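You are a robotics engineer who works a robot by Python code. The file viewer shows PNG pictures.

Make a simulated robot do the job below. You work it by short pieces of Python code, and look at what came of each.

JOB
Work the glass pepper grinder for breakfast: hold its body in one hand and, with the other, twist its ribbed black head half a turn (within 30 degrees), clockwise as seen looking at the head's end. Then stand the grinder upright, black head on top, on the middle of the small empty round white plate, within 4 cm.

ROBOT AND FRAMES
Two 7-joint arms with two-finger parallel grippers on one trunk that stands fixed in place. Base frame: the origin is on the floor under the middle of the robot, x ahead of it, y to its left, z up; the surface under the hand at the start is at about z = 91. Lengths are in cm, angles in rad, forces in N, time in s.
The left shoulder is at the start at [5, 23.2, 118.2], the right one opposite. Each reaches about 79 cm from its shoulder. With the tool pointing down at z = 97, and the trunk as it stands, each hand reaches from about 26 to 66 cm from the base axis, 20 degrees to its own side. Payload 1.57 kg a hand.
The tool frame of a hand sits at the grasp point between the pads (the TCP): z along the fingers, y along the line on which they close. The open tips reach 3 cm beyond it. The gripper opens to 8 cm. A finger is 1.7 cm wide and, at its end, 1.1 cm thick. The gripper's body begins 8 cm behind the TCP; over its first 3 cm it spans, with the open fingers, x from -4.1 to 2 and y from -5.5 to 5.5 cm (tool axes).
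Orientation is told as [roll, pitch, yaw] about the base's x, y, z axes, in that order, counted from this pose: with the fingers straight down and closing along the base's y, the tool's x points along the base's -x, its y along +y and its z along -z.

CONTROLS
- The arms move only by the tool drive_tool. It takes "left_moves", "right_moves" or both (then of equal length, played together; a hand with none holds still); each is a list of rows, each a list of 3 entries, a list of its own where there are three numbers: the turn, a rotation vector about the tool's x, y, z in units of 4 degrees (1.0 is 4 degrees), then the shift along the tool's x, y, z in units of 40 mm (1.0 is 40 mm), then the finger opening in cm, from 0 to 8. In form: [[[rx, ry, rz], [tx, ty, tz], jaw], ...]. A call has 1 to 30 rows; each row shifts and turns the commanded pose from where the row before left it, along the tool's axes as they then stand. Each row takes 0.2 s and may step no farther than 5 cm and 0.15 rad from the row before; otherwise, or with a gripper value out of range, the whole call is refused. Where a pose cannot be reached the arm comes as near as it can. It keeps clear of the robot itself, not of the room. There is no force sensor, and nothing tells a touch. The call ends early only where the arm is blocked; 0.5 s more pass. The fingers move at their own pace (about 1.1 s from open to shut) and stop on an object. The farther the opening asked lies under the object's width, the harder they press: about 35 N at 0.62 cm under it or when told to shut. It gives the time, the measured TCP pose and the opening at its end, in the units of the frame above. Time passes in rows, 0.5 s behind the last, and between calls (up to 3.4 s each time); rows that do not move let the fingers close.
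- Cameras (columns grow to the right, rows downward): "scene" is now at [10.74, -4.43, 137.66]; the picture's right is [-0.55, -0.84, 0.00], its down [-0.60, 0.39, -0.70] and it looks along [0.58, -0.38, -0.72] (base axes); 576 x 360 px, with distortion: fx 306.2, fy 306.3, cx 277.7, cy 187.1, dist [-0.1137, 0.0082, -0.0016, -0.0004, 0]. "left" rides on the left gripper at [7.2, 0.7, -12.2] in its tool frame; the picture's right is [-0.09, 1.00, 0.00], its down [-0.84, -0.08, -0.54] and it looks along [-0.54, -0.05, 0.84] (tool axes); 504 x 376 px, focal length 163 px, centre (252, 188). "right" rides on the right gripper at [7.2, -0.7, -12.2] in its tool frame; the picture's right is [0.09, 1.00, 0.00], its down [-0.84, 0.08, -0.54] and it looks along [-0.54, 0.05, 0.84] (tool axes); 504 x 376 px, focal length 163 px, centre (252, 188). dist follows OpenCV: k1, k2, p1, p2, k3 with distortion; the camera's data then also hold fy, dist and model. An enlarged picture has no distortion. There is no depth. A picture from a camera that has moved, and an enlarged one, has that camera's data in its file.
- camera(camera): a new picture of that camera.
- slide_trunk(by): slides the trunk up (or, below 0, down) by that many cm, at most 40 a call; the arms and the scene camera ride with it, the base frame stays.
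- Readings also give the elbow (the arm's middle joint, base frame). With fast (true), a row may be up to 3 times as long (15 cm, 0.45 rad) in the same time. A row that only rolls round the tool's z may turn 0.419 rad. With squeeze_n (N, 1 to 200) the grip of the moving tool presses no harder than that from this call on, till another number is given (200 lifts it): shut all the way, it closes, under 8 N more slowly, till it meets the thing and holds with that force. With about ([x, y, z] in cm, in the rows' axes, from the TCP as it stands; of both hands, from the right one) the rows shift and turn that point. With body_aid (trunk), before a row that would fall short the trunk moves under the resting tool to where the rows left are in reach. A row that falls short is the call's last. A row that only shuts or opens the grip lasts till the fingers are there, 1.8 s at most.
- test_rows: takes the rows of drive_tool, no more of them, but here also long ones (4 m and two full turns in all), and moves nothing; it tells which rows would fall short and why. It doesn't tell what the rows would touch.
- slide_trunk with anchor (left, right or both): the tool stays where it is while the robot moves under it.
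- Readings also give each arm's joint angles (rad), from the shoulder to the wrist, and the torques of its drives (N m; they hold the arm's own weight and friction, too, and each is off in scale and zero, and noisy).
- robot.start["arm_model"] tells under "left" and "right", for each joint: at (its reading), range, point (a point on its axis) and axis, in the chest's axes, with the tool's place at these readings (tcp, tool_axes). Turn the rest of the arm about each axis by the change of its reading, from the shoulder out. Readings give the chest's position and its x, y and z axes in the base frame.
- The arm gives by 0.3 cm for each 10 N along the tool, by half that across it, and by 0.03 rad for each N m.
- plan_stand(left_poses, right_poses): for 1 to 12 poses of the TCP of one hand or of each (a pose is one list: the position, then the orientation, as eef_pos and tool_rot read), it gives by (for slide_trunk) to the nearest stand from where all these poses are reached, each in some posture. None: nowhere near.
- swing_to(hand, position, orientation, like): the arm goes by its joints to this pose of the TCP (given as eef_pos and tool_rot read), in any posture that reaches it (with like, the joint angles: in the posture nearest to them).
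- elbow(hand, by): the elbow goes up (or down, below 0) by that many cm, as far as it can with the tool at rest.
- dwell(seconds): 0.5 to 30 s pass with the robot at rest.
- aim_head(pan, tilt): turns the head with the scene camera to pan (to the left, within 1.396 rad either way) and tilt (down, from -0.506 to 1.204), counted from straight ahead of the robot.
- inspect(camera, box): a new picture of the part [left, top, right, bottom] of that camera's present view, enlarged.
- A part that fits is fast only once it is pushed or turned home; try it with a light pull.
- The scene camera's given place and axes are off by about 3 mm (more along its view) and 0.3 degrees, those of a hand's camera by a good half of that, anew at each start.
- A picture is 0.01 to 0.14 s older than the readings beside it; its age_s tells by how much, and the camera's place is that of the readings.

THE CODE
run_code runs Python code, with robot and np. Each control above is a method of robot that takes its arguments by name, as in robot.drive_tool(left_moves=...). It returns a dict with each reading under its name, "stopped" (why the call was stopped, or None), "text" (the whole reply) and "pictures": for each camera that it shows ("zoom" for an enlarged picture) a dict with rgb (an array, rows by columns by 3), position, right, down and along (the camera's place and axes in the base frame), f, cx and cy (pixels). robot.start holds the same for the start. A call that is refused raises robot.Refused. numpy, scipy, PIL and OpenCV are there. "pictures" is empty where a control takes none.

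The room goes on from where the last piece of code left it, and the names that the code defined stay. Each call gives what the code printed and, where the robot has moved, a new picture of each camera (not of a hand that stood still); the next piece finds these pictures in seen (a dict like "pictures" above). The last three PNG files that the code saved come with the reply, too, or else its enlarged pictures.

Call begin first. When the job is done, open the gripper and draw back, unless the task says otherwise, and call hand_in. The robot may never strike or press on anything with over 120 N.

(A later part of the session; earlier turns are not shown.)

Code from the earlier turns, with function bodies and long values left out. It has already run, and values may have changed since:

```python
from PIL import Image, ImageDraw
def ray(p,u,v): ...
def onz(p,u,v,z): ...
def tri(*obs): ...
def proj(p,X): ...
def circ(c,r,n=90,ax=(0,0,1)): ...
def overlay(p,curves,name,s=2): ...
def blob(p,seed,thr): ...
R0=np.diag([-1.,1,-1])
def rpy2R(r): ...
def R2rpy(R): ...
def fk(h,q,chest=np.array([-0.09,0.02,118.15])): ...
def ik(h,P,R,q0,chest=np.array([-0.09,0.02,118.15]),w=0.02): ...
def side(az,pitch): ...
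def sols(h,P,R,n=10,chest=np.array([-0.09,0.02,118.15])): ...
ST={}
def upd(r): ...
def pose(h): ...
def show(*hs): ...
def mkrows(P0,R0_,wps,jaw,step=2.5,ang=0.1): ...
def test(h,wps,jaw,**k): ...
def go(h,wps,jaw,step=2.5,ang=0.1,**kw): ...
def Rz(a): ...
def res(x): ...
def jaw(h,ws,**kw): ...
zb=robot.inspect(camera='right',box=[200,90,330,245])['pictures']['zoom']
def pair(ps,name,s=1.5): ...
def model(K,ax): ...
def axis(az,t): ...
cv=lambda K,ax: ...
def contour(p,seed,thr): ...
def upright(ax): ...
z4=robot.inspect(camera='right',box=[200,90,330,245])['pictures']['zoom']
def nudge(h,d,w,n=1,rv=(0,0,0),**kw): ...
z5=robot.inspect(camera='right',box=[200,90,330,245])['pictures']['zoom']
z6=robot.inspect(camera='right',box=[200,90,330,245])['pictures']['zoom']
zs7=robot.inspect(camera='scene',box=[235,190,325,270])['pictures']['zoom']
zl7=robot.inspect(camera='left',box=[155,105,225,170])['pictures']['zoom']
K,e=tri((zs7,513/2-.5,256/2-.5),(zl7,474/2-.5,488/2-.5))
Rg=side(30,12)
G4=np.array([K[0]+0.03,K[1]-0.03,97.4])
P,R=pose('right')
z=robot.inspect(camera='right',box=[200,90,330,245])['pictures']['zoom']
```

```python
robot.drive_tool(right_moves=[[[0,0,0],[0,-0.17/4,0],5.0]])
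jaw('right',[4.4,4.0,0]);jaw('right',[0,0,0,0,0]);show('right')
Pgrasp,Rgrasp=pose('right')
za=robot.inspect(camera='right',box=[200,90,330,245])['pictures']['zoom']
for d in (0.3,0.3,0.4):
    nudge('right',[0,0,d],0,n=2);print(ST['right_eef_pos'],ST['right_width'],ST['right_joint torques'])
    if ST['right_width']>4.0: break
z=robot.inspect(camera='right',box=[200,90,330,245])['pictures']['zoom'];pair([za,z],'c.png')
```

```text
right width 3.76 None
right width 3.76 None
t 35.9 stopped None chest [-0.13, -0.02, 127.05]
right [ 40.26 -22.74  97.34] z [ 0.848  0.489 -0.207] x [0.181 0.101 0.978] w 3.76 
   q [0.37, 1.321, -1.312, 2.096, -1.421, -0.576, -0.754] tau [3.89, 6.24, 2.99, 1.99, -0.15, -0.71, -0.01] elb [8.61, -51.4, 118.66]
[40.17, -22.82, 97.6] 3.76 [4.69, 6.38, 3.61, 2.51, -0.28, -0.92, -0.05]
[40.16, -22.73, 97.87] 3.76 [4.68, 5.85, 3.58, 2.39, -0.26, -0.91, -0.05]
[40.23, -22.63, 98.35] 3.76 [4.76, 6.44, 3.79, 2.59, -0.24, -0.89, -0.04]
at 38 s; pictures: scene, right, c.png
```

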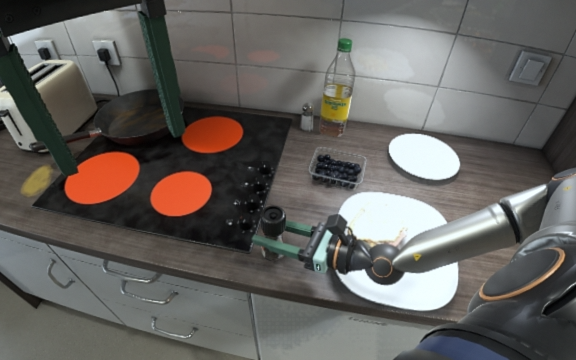

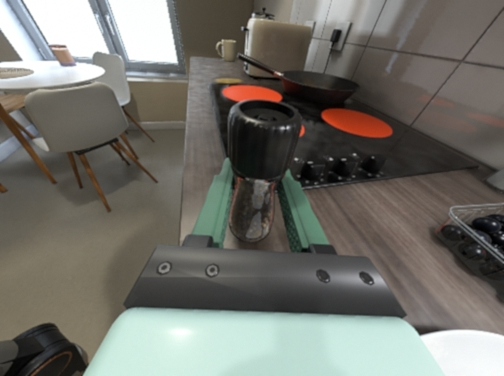

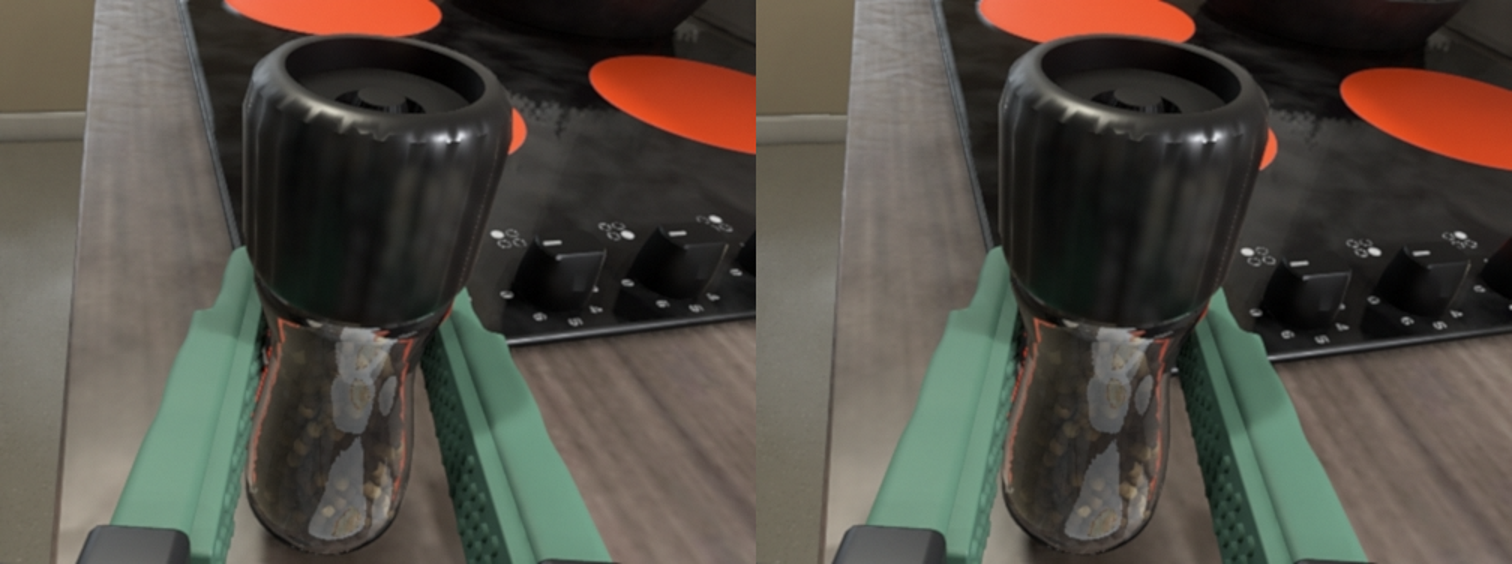

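```python
Kt=Rgrasp.T@(K-Pgrasp);axt=Rgrasp.T@np.array([0,0,1.]);print(Kt,axt)
E=[onz(zl7,u/2,v/2,90.7) for u,v in((580,0),(1008,325))];H=[onz(zl7,u/2,v/2,91.0) for u,v in((775,435),(1008,615))]
print(E,H)
d=(E[1]-E[0])/np.linalg.norm(E[1]-E[0]);nrm=np.array([d[1],-d[0],0]);print(nrm,[e@nrm for e in E],[h@nrm for h in H])
ch=np.array(ST['chest position']);qr=np.array(ST['right_joint angles'])
for T,az in (([40.3,-15.6,97.4],32),([41,-15,97.4],32),([39.6,-16.4,97.4],32)):
    T=np.array(T,float);print('n',T@nrm)
    q,e=ik('right',T,side(az,12),qr,ch);print('R',T,az,q,round(e,3))
    q=np.array([1.62,-0.3,-1.5,1.0,-1.5,1.6,2.0])
    for dz in (6.3,14):
        q,e=ik('left',T+[0,0,dz],Rz(60-180)@R0,q,ch);print('  L',dz,q,round(e,3),'elb',fk('left',q,ch)[2][3])
```

```text
[ 5.147  0.01  -1.083] [ 0.978 -0.003 -0.207]
[array([ 31.348, -21.161,  90.7  ]), array([ 40.615, -11.253,  90.7  ])] [array([ 43.046, -18.506,  91.   ]), array([ 49.238, -12.547,  91.   ])]
[ 0.73  -0.683  0.   ] [np.float64(37.34935511169732), np.float64(37.34935511169732)] [np.float64(44.07892654049299), np.float64(44.53158226395773)]
n 40.08878408936295
R [ 40.3 -15.6  97.4] 32 [ 0.444  1.143 -1.369  2.146 -1.121 -0.595 -1.143] 0.0
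  L 6.3 [ 1.533 -0.331 -1.611  1.017 -1.586  1.528  2.396] 0.0 elb [ 32.064  11.731 125.944]
  L 14 [ 1.673 -0.336 -1.503  0.999 -1.508  1.652  2.388] 0.0 elb [ 31.871  11.591 129.961]
n 40.19017037154512
R [ 41.  -15.   97.4] 32 [ 0.472  1.116 -1.38   2.131 -1.083 -0.593 -1.172] 0.0
  L 6.3 [ 1.533 -0.315 -1.611  1.014 -1.586  1.528  2.377] 0.0 elb [ 32.244  12.169 125.94 ]
  L 14 [ 1.673 -0.32  -1.504  0.996 -1.508  1.652  2.369] 0.0 elb [ 32.054  12.025 129.957]
n 40.124014796870895
R [ 39.6 -16.4  97.4] 32 [ 0.414  1.176 -1.357  2.158 -1.17  -0.595 -1.099] 0.0
  L 6.3 [ 1.533 -0.356 -1.612  1.006 -1.586  1.528  2.41 ] 0.0 elb [ 31.767  11.049 125.946]
  L 14 [ 1.675 -0.361 -1.501  0.988 -1.508  1.652  2.402] 0.0 elb [ 31.568  10.912 129.965]
at 38 s; pictures: none, as the robot has not moved
```

```python
Rt=Rz(2)@Rgrasp
wps=[([39.2,-20.5,98.6],Rgrasp),([39.2,-17.6,98.6],Rt),([40.9,-15.7,98.3],Rt),([40.9,-15.7,97.6],Rt)]
r=test('right',wps,0)
if 'short' not in r['text']:
    go('right',wps,0,step=0.6,ang=0.03);show('right')
    z=robot.inspect(camera='right',box=[200,90,330,245])['pictures']['zoom'];pair([za,z],'c.png')
    zs8=robot.inspect(camera='scene',box=[200,200,300,290])['pictures']['zoom']
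    P,R=pose('right');print(P+R@Kt,R@axt);overlay(zs8,cv(P+R@Kt,R@axt),'a.png',2)
```

```text
6 every row is in reach
right err [-0.02 -0.18  0.02] [ 0.02   0.012 -0.169]
t 41.6 stopped None chest [-0.11, -0.03, 127.05]
right [ 40.88 -15.88  97.62] z [ 0.831  0.515 -0.207] x [0.178 0.106 0.978] w 3.76 
   q [0.412, 1.14, -1.316, 2.138, -1.112, -0.571, -1.147] tau [4.65, 4.52, 3.52, 2.88, -0.36, -0.52, -0.04] elb [11.07, -49.12, 114.44]
[ 40.902 -15.9   102.88 ] [ 0. -0.  1.]
at 42 s; pictures: scene, right, c.png, a.png
```

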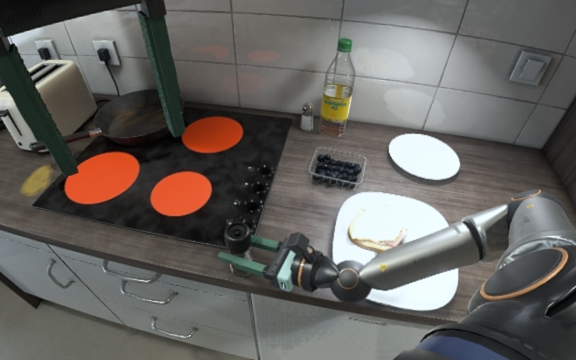

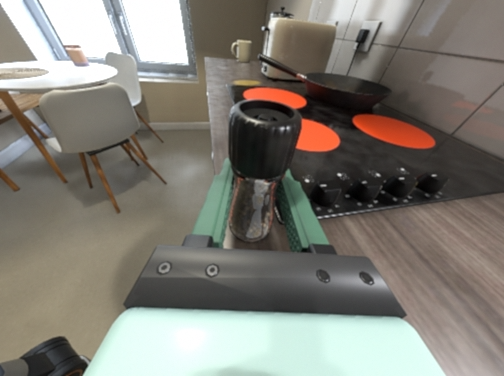

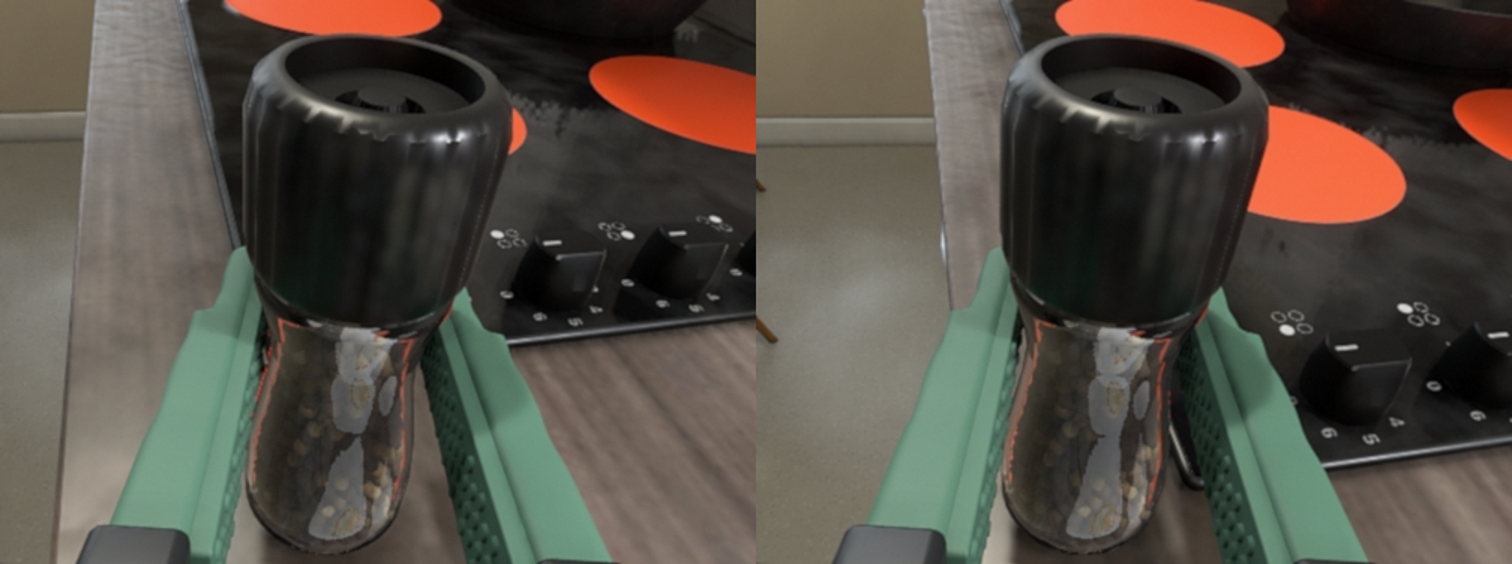

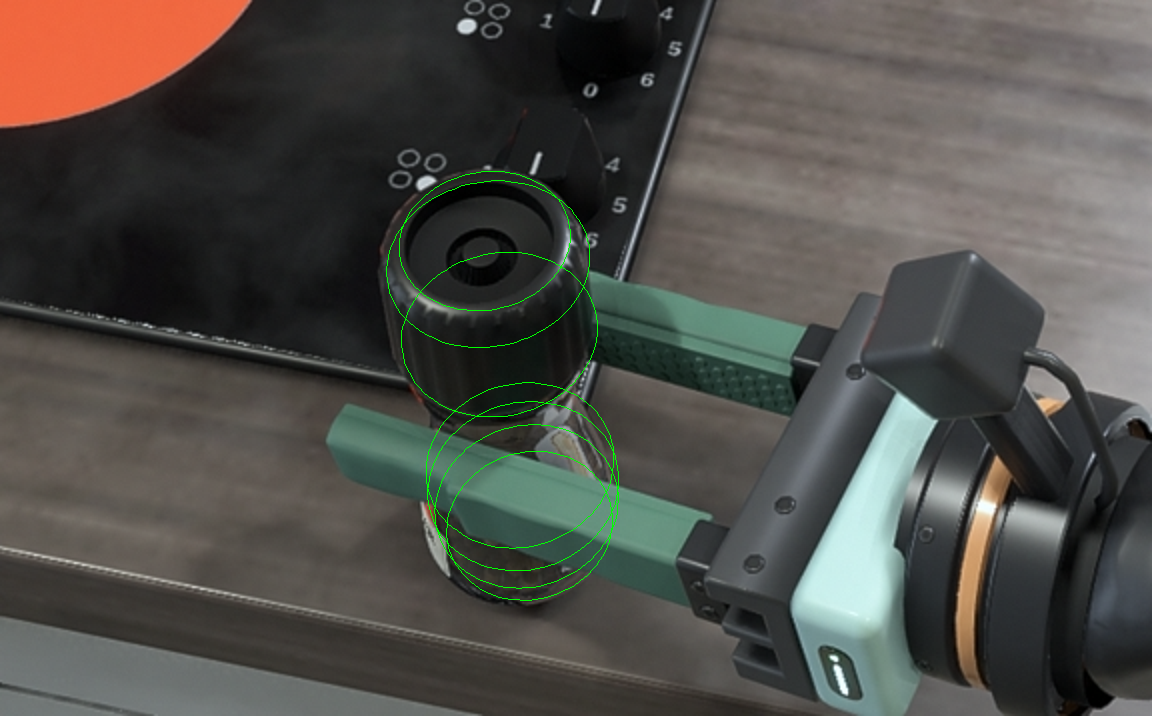

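```python
P,R=pose('right');Kw=P+R@Kt
Pl,Rl=pose('left')
wps=[([38,-7,124],Rz(60)@R0),([39,-8,122],Rz(160)@R0),([39.5,-10,120],Rz(250)@R0),([Kw[0],Kw[1],111],Rz(250)@R0)]
r=test('left',wps+[([Kw[0],Kw[1],103.7],Rz(250)@R0),([Kw[0],Kw[1],103.7],Rz(160)@R0),([Kw[0],Kw[1],103.7],Rz(70)@R0)],8,step=6,ang=0.4)
if 'short' not in r['text']:
    go('left',wps,8,step=1.5,ang=0.14);show()
```

```text
24 every row is in reach
left err [-0.052  0.04  -0.17 ] [ 0.171  0.303 -0.008]
t 50.7 stopped None chest [0.11, -0.12, 127.2]
left [ 40.85 -15.86 110.83] z [-0.005  0.003 -1.   ] x [0.342 0.94  0.001] w 7.99 
   q [1.981, -0.412, -2.009, 0.962, -0.897, 1.344, 2.426] tau [12.59, 3.4, 3.83, -3.07, -0.08, -0.03, 0.23] elb [29.68, 9.63, 137.21]
right [ 40.86 -15.87  97.65] z [ 0.83   0.519 -0.206] x [0.177 0.106 0.978] w 3.76 
   q [0.408, 1.134, -1.316, 2.131, -1.122, -0.569, -1.14] tau [4.53, 4.33, 3.37, 2.8, -0.36, -0.58, -0.05] elb [11.08, -49.14, 114.51]
at 51 s; pictures: scene, left
```

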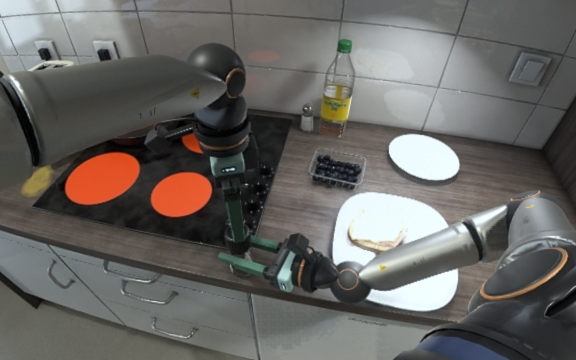

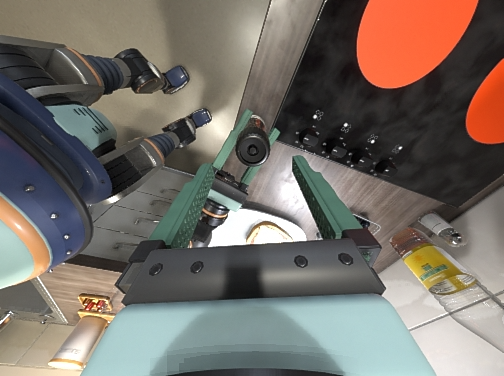

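```python
upd(robot.elbow(hand='left',by=-7));show('left')
zl9=robot.inspect(camera='left',box=[195,105,320,200])['pictures']['zoom']
zr9=robot.inspect(camera='right',box=[180,0,360,200])['pictures']['zoom']
zs9=robot.inspect(camera='scene',box=[195,195,285,275])['pictures']['zoom']
P,R=pose('right');Kw=P+R@Kt;Pl,Rl=pose('left')
tips=[(Pl+Rl@np.array([sx*0.85,sy*4,3]))[None] for sx in(1,-1) for sy in(-1,1)]
hd=lambda K,ax:[m for i,m in enumerate(model(K,ax)) if i in(9,10,11)]+[K[None]]
overlay(zl9,hd(Kw,[0,0,1])+tips,'a.png',2);overlay(zr9,hd(Kw,[0,0,1])+tips,'b.png',2);overlay(zs9,hd(Kw,[0,0,1])+tips,'c.png',2)
```

```text
t 52.0 stopped None chest [0.05, 0.02, 127.06]
left [ 40.89 -15.81 110.87] z [-0.003  0.002 -1.   ] x [0.342 0.94  0.001] w 7.99 
   q [1.672, -0.349, -1.525, 0.962, -1.496, 1.634, 2.539] tau [13.17, 0.08, 4.85, -0.13, 0.01, 0.0, 0.17] elb [32.08, 11.13, 129.9]
at 52 s; pictures: scene, a.png, b.png, c.png
```

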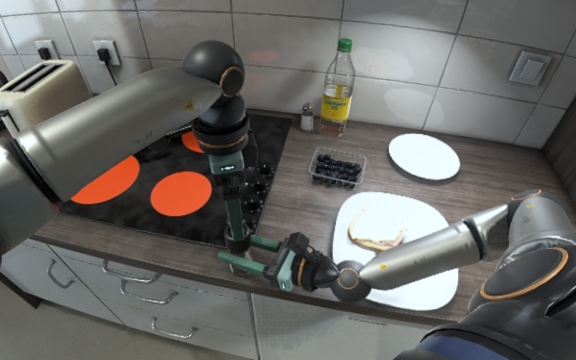

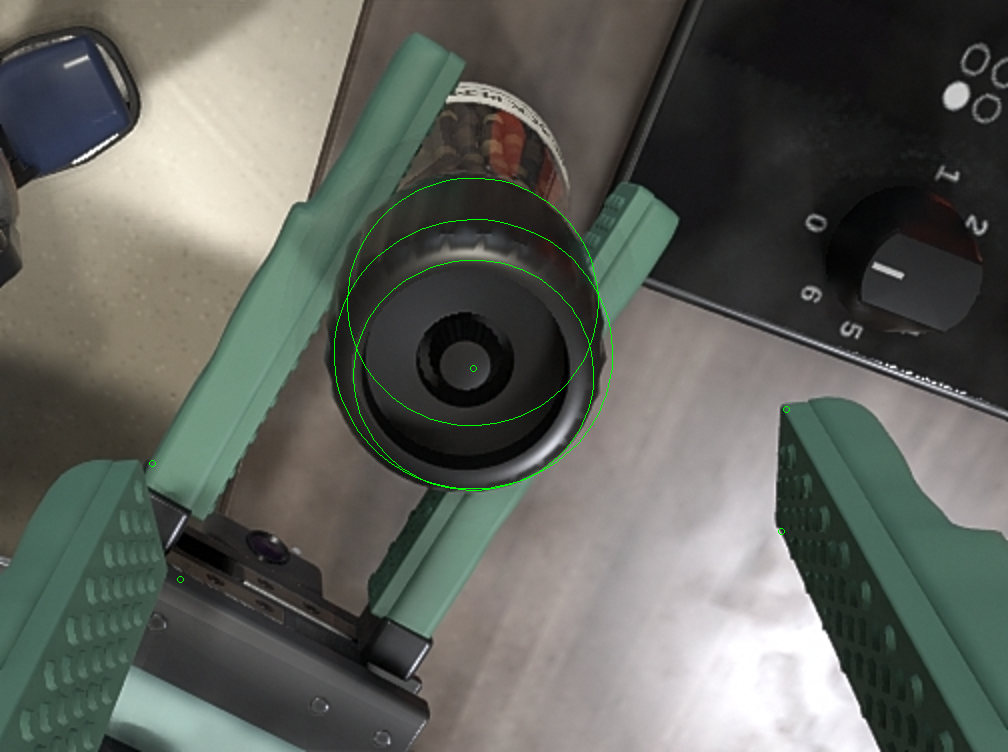

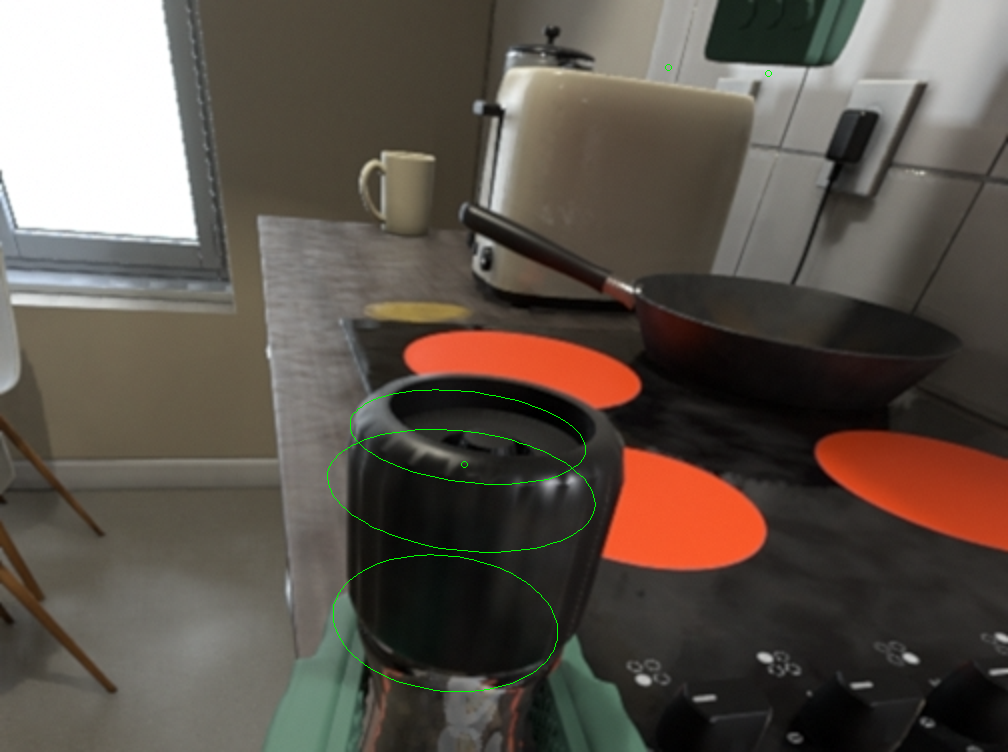

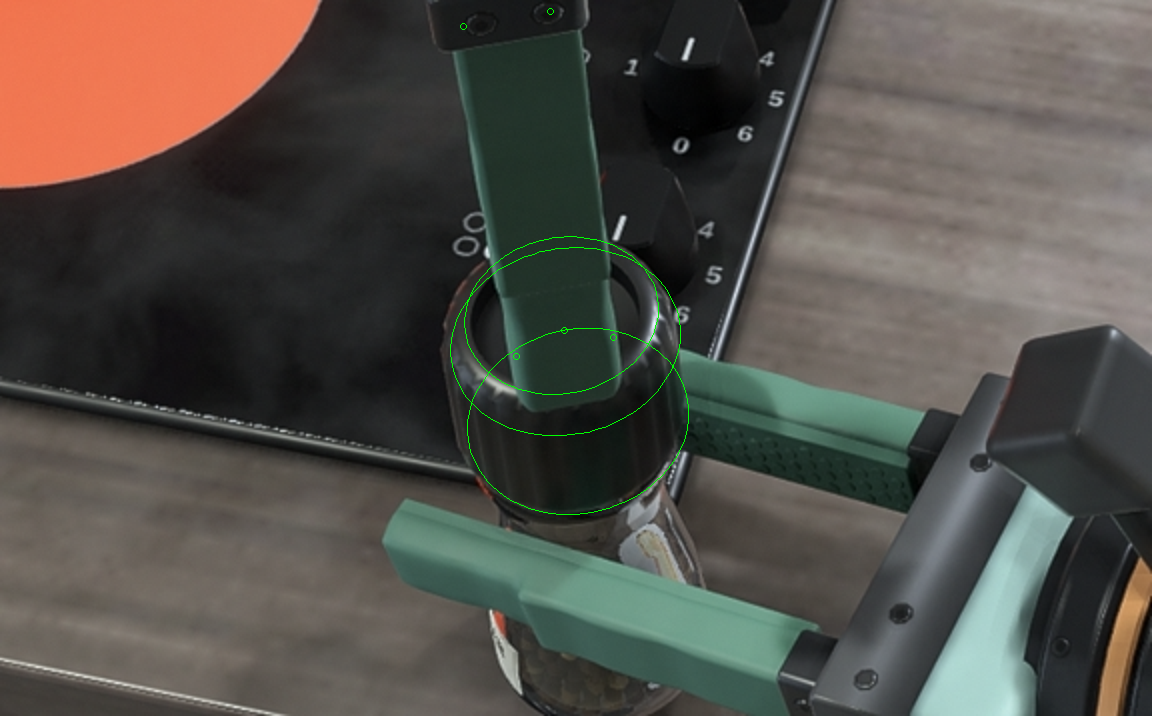

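```python
Rl0=Rz(250)@R0
go('left',[([40.9,-15.8,103.9],Rl0)],7,step=0.8,ang=0.03)
jaw('left',[5.6]);show()
def views(tag=''):
    a=robot.inspect(camera='left',box=[185,125,325,260])['pictures']['zoom']
    b=robot.inspect(camera='right',box=[185,60,345,245])['pictures']['zoom']
    c=robot.inspect(camera='scene',box=[195,200,285,285])['pictures']['zoom']
    return a,b,c
a,b,c=views()
P,R=pose('right');Kw=P+R@Kt;Pl,Rl=pose('left')
tips=[(Pl+Rl@np.array([sx*0.85,sy*2.8,3]))[None] for sx in(1,-1) for sy in(-1,1)]
overlay(a,hd(Kw,[0,0,1])+tips,'a.png',2);overlay(b,[],'b.png',2);overlay(c,[],'c.png',2)
```

```text
left err [0.04 0.19 0.2 ] [-0.113 -0.142  0.049]
left width 5.61 None
t 54.6 stopped None chest [0.06, 0.02, 127.05]
left [ 40.89 -15.58 104.09] z [ 0.004 -0.003 -1.   ] x [ 0.34   0.94  -0.001] w 5.61 
   q [1.552, -0.339, -1.625, 0.99, -1.562, 1.517, 2.552] tau [12.58, -1.2, 4.95, -0.16, -0.03, 0.04, 0.11] elb [32.41, 11.72, 126.66]
right [ 40.86 -15.87  97.64] z [ 0.832  0.516 -0.206] x [0.177 0.105 0.978] w 3.76 
   q [0.412, 1.14, -1.316, 2.14, -1.11, -0.571, -1.148] tau [4.89, 4.59, 3.45, 2.93, -0.39, -0.56, -0.03] elb [11.02, -49.04, 114.57]
at 55 s; pictures: scene, left, a.png, b.png, c.png
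```

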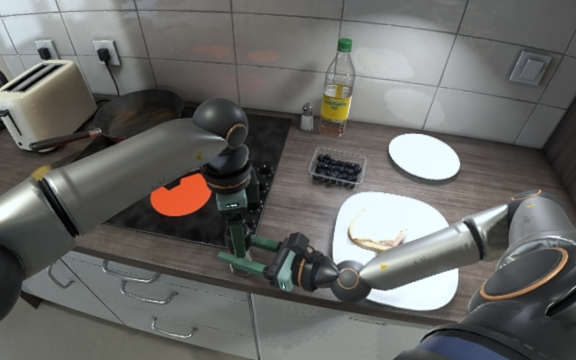

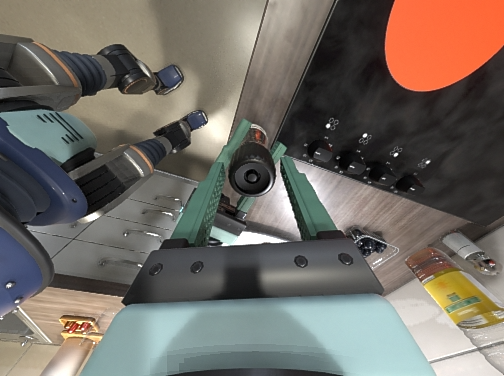

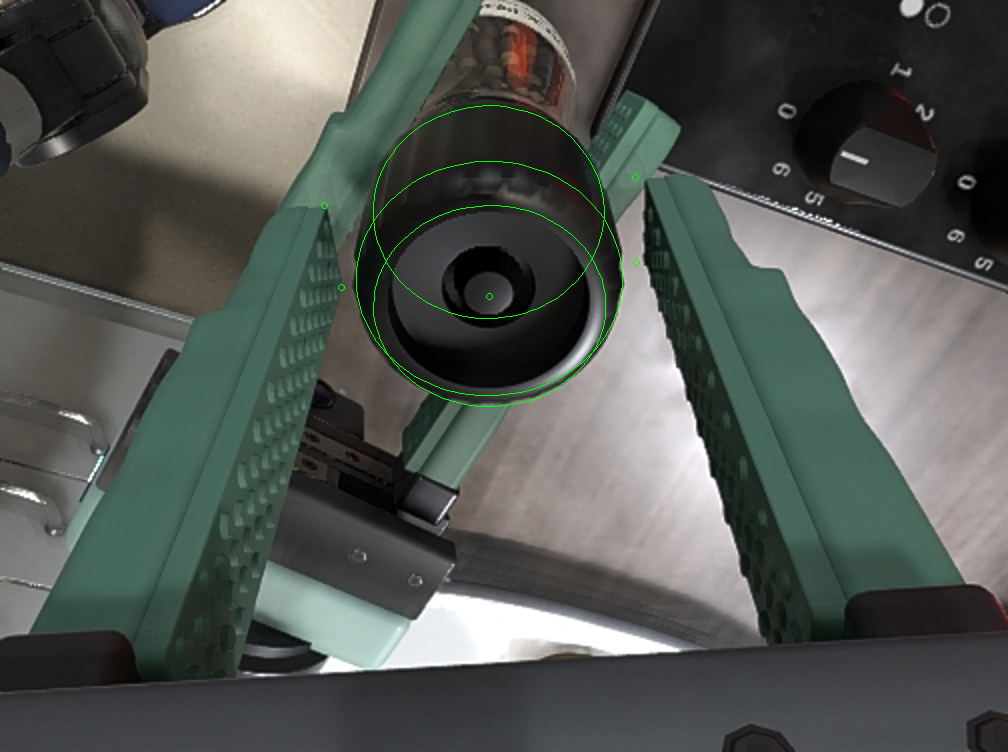

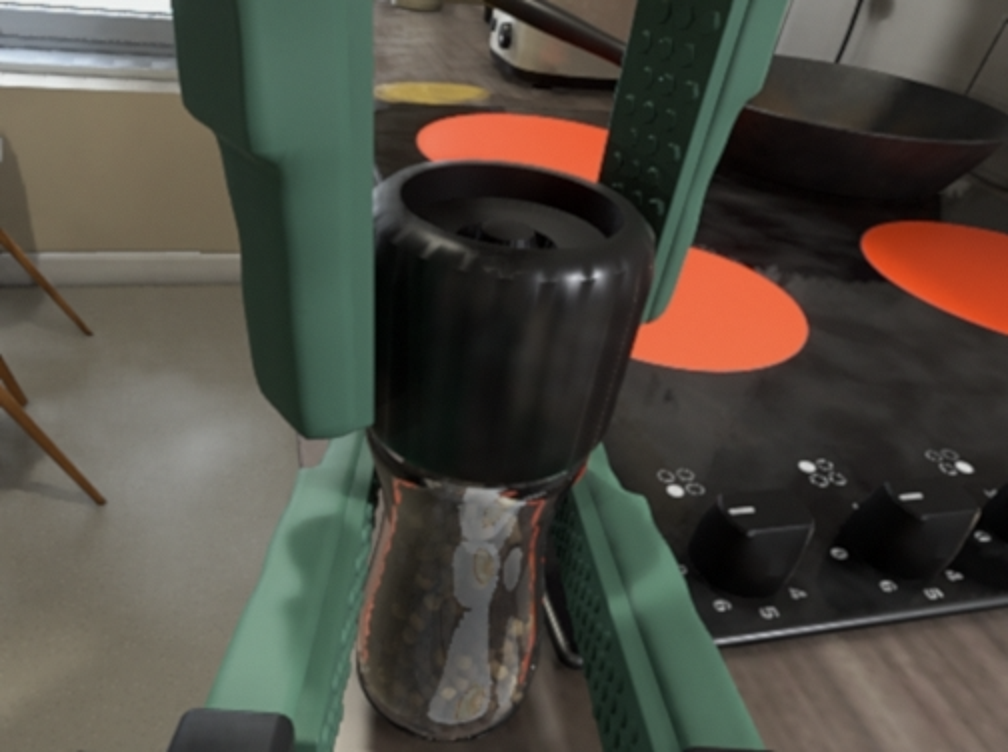

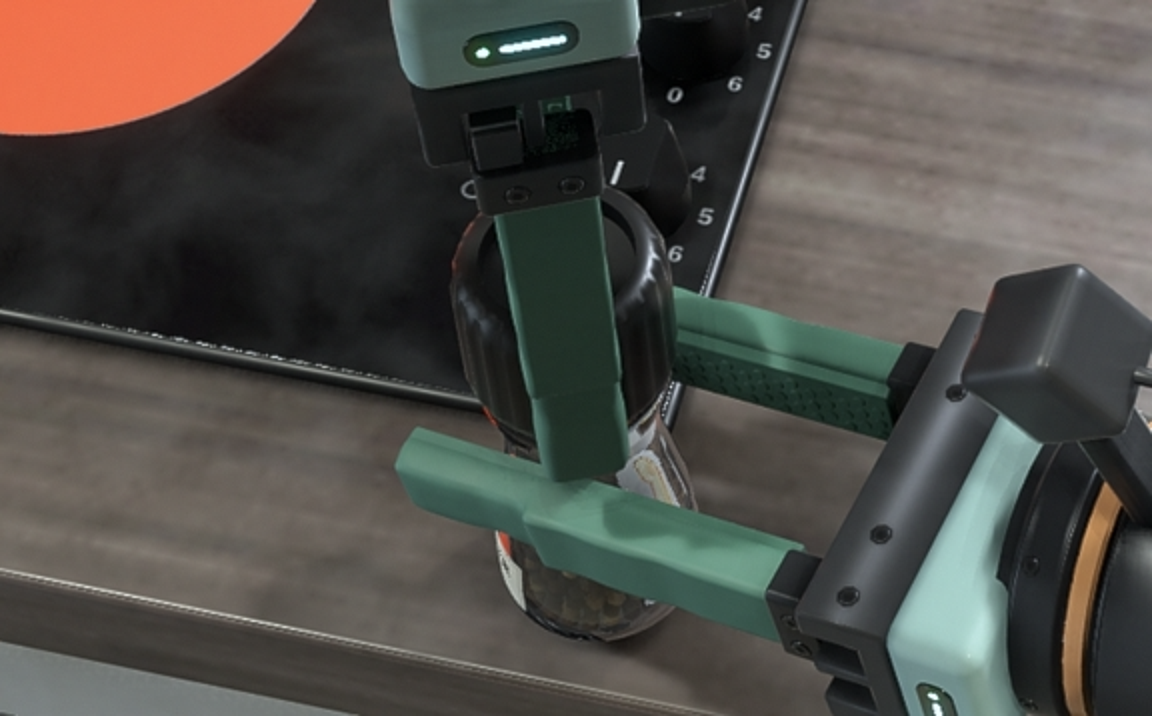

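```python
upd(robot.drive_tool(left_moves=[[[0,0,0],[-0.2/4,0,0.3/4],5.6]]))
jaw('left',[5.1,4.7,0]);jaw('left',[0,0,0,0]);show()
L0=pose('left');R0r=pose('right')
V=[views()]
overlay(V[0][0],[],'a.png',2);overlay(V[0][1],[],'b.png',2);overlay(V[0][2],[],'c.png',2)
```

```text
left width 4.41 None
left width 4.41 None
t 57.6 stopped None chest [0.06, 0.02, 127.05]
left [ 40.92 -15.85 103.68] z [ 0.002 -0.002 -1.   ] x [ 0.34   0.94  -0.001] w 4.41 
   q [1.545, -0.349, -1.63, 0.977, -1.566, 1.511, 2.55] tau [12.98, -0.69, 5.44, -0.53, -0.19, 0.02, 0.07] elb [32.13, 11.21, 126.1]
right [ 40.86 -15.88  97.64] z [ 0.832  0.516 -0.206] x [0.178 0.105 0.978] w 3.76 
   q [0.412, 1.14, -1.316, 2.14, -1.11, -0.569, -1.148] tau [4.85, 4.44, 3.3, 2.99, -0.4, -0.45, -0.06] elb [11.02, -49.04, 114.57]
at 58 s; pictures: scene, left, a.png, b.png, c.png
```

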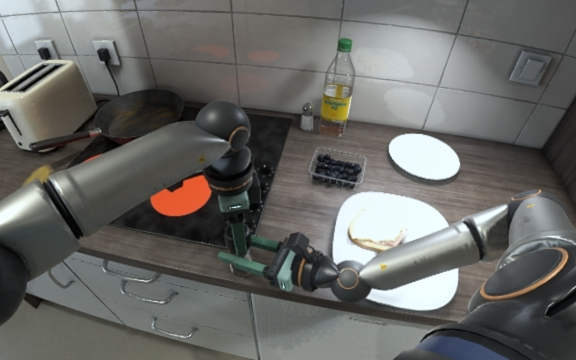

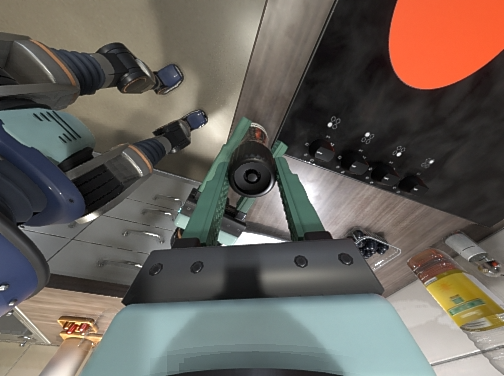

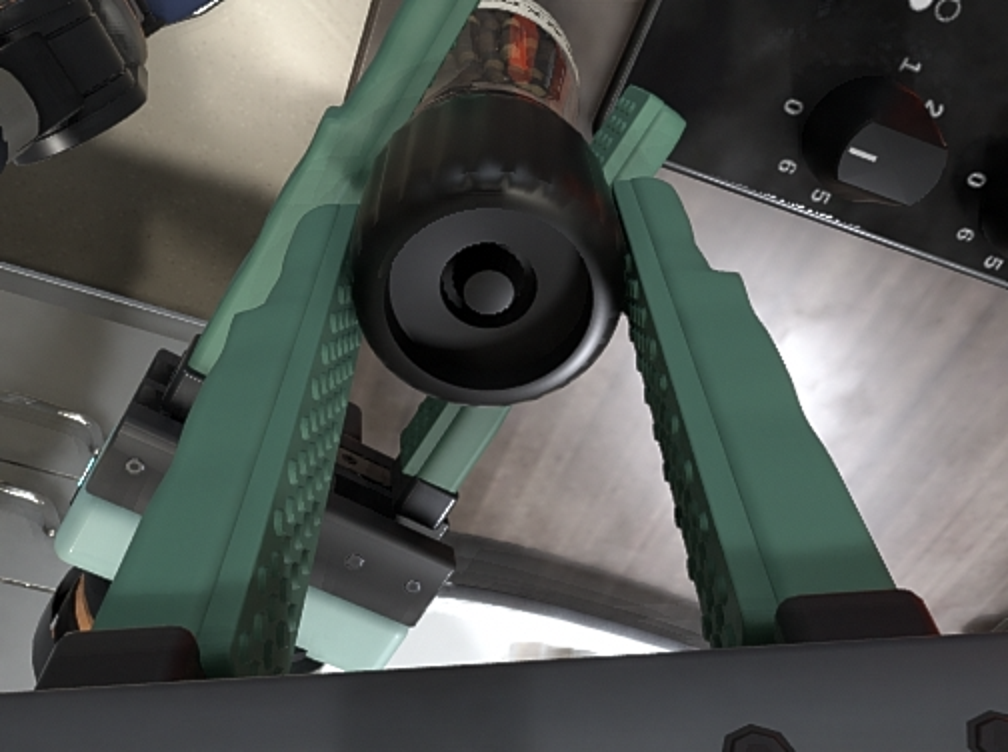

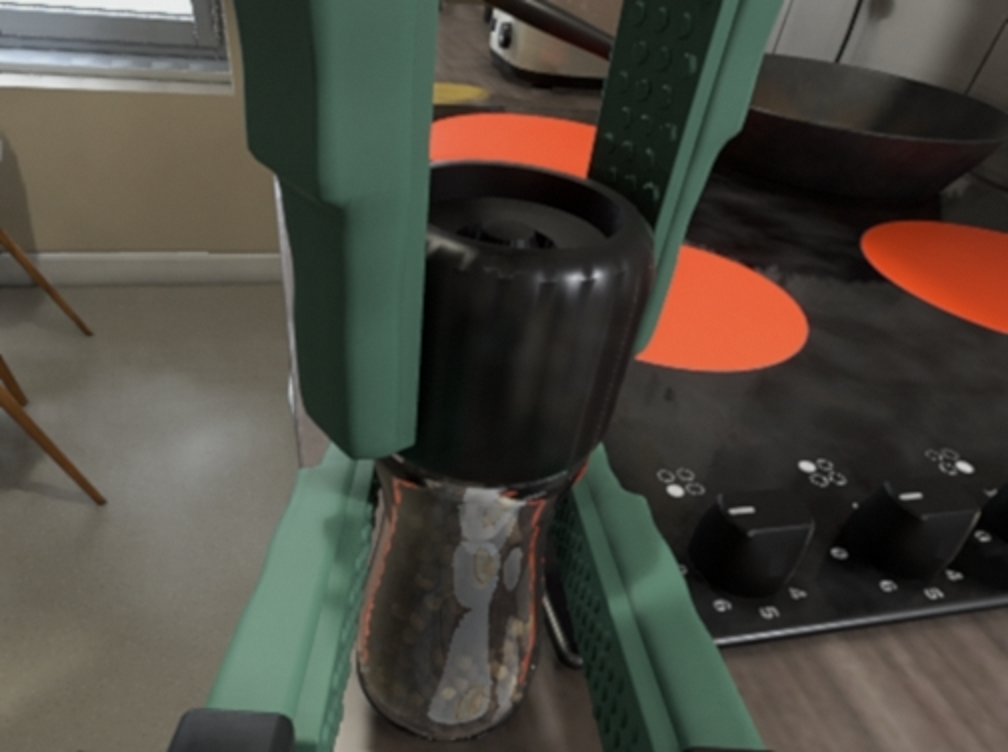

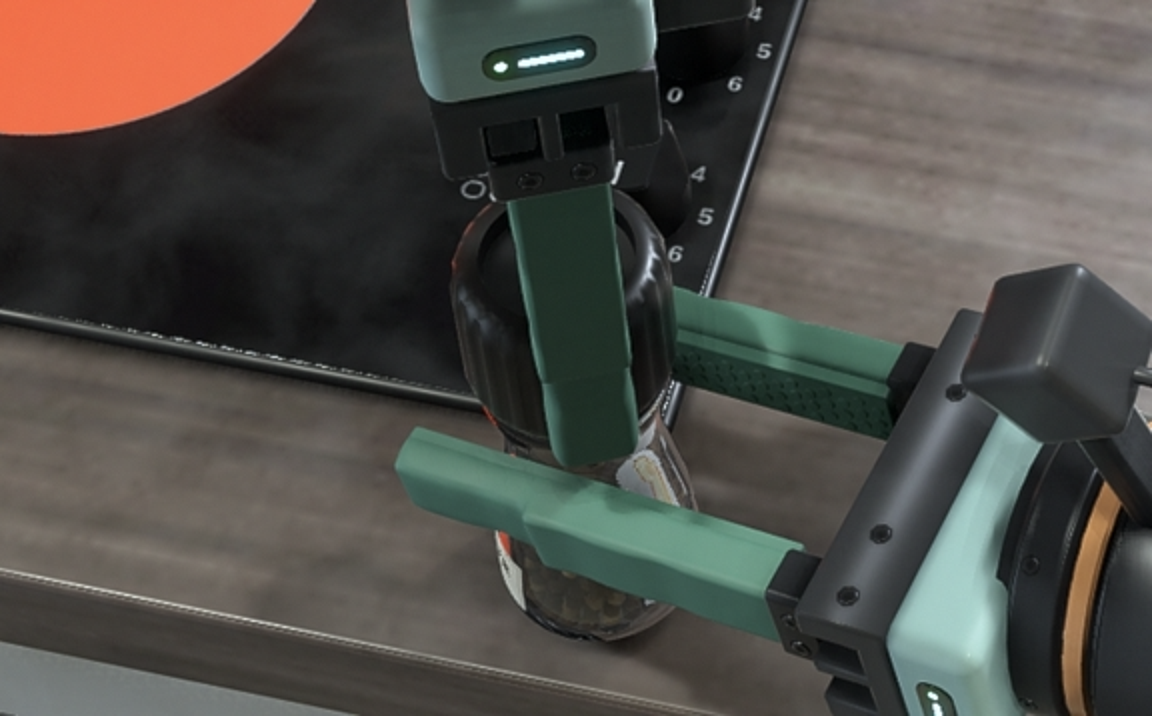

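```python
def track():
    a=robot.inspect(camera='left',box=[222,140,286,202])['pictures']['zoom']
    b=robot.inspect(camera='right',box=[222,178,286,244])['pictures']['zoom']
    return a,b
def turned():
    return -np.degrees(np.angle(complex(*pose('left')[1][:2,0])/complex(*L0[1][:2,0])))%360
def twist(deg,n):
    r=upd(robot.drive_tool(left_moves=[[[0,0,deg/4/n],[0,0,0],0.0]]*n))
    print(round(turned(),1),r['stopped'],'L',ST['left_eef_pos'],ST['left_width'],ST['left_joint torques'],'R',ST['right_eef_pos'],ST['right_width'],ST['right_joint torques'])
    return r
def gam(a,g=0.6): return (255*(a/255.)**g).astype(np.uint8)
def strip(T,name):
    top=np.hstack([gam(t[0]['rgb'][:,60:-60]) for t in T]);bot=np.hstack([gam(t[1]['rgb'][:,60:-60]) for t in T])
    Image.fromarray(np.vstack([top,bot])).save(name)
TR=[track()]
for i in range(2):
    twist(10,4);TR.append(track())
strip(TR,'a.png')
```

```text
9.7 None L [40.88, -16.0, 103.53] 4.41 [12.04, -0.81, 4.84, -0.23, -0.2, -0.23, 0.07] R [40.87, -15.9, 97.58] 3.76 [5.05, 3.77, 3.76, 3.5, -0.6, -0.36, -0.14]
19.8 None L [40.74, -15.85, 103.61] 4.41 [13.25, -0.28, 5.09, -0.19, -0.4, -0.38, 0.03] R [40.9, -15.89, 97.65] 3.76 [4.44, 4.45, 3.27, 3.56, -0.63, -0.2, -0.1]
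at 60 s; pictures: scene, left, a.png
```

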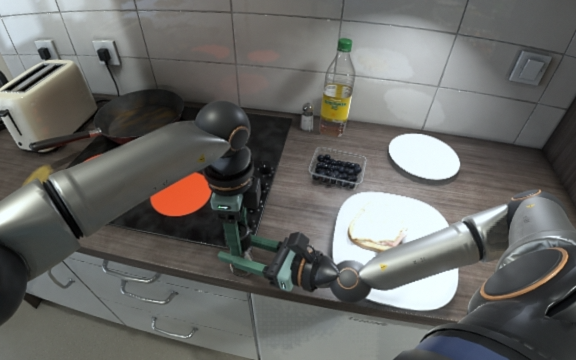

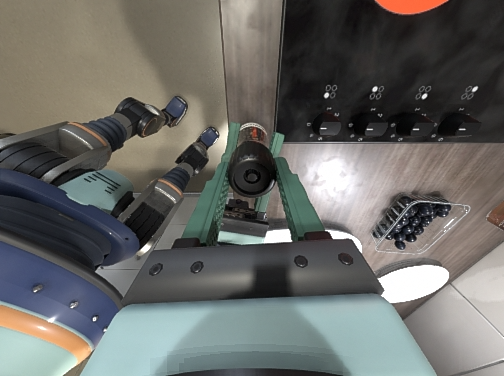

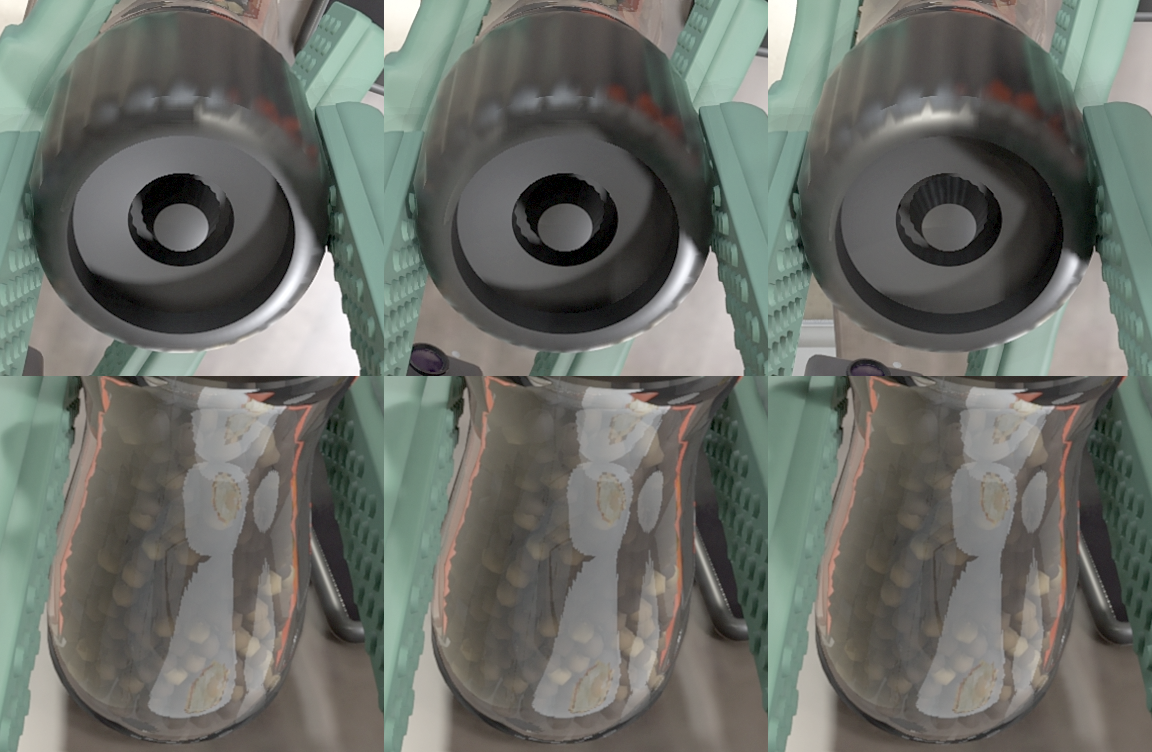

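```python
for i in range(8):
    r=twist(10,3);TR.append(track())
    if r['stopped'] or abs(ST['left_width']-4.41)>0.15 or abs(ST['right_width']-3.76)>0.15: break
strip(TR[3:7],'a.png');strip(TR[7:11],'b.png')
```

```text
29.8 None L [40.73, -15.86, 103.66] 4.41 [13.46, -0.68, 5.37, -0.32, -0.42, -0.41, 0.04] R [40.87, -15.86, 97.65] 3.76 [4.68, 3.81, 3.08, 3.48, -0.56, 0.18, -0.22]
40.2 None L [40.76, -15.86, 103.62] 4.41 [13.11, -1.33, 5.54, -0.71, -0.53, -0.46, 0.04] R [40.91, -15.88, 97.61] 3.76 [4.77, 4.16, 2.72, 3.94, -0.57, 0.3, -0.33]
49.8 None L [40.88, -16.11, 103.76] 4.41 [13.67, -2.23, 5.89, -0.8, -0.54, -1.08, 0.01] R [41.09, -15.95, 97.57] 3.76 [4.73, 3.3, 2.72, 4.64, -0.72, 0.72, -0.34]
59.8 None L [40.84, -16.06, 103.78] 4.41 [12.74, -1.58, 5.64, -0.47, -0.5, -0.93, 0.07] R [41.06, -15.93, 97.6] 3.76 [4.75, 3.04, 2.69, 4.15, -0.7, 0.71, -0.23]
70.1 None L [40.83, -16.06, 103.74] 4.41 [12.37, -1.91, 5.43, -0.83, -0.33, -0.94, 0.05] R [41.05, -15.94, 97.56] 3.76 [4.6, 2.79, 3.1, 4.25, -0.84, 0.51, -0.35]
80.2 None L [40.76, -15.81, 103.64] 4.41 [13.01, -1.53, 6.39, -0.57, -0.4, -1.16, 0.03] R [41.07, -15.94, 97.58] 3.76 [4.83, 3.34, 2.61, 4.42, -0.65, 0.66, -0.28]
89.8 None L [40.72, -15.8, 103.66] 4.41 [13.45, -1.69, 5.6, 0.1, -0.42, -1.16, 0.03] R [41.04, -15.94, 97.6] 3.76 [4.34, 2.73, 2.95, 4.06, -0.76, 0.47, -0.22]
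100.0 None L [40.86, -15.87, 103.86] 4.41 [13.51, -2.35, 5.93, 0.14, -0.27, -0.98, 0.06] R [41.05, -15.92, 97.61] 3.76 [4.28, 3.51, 2.85, 4.02, -0.77, 0.51, -0.22]
at 67 s; pictures: scene, left, a.png, b.png
```

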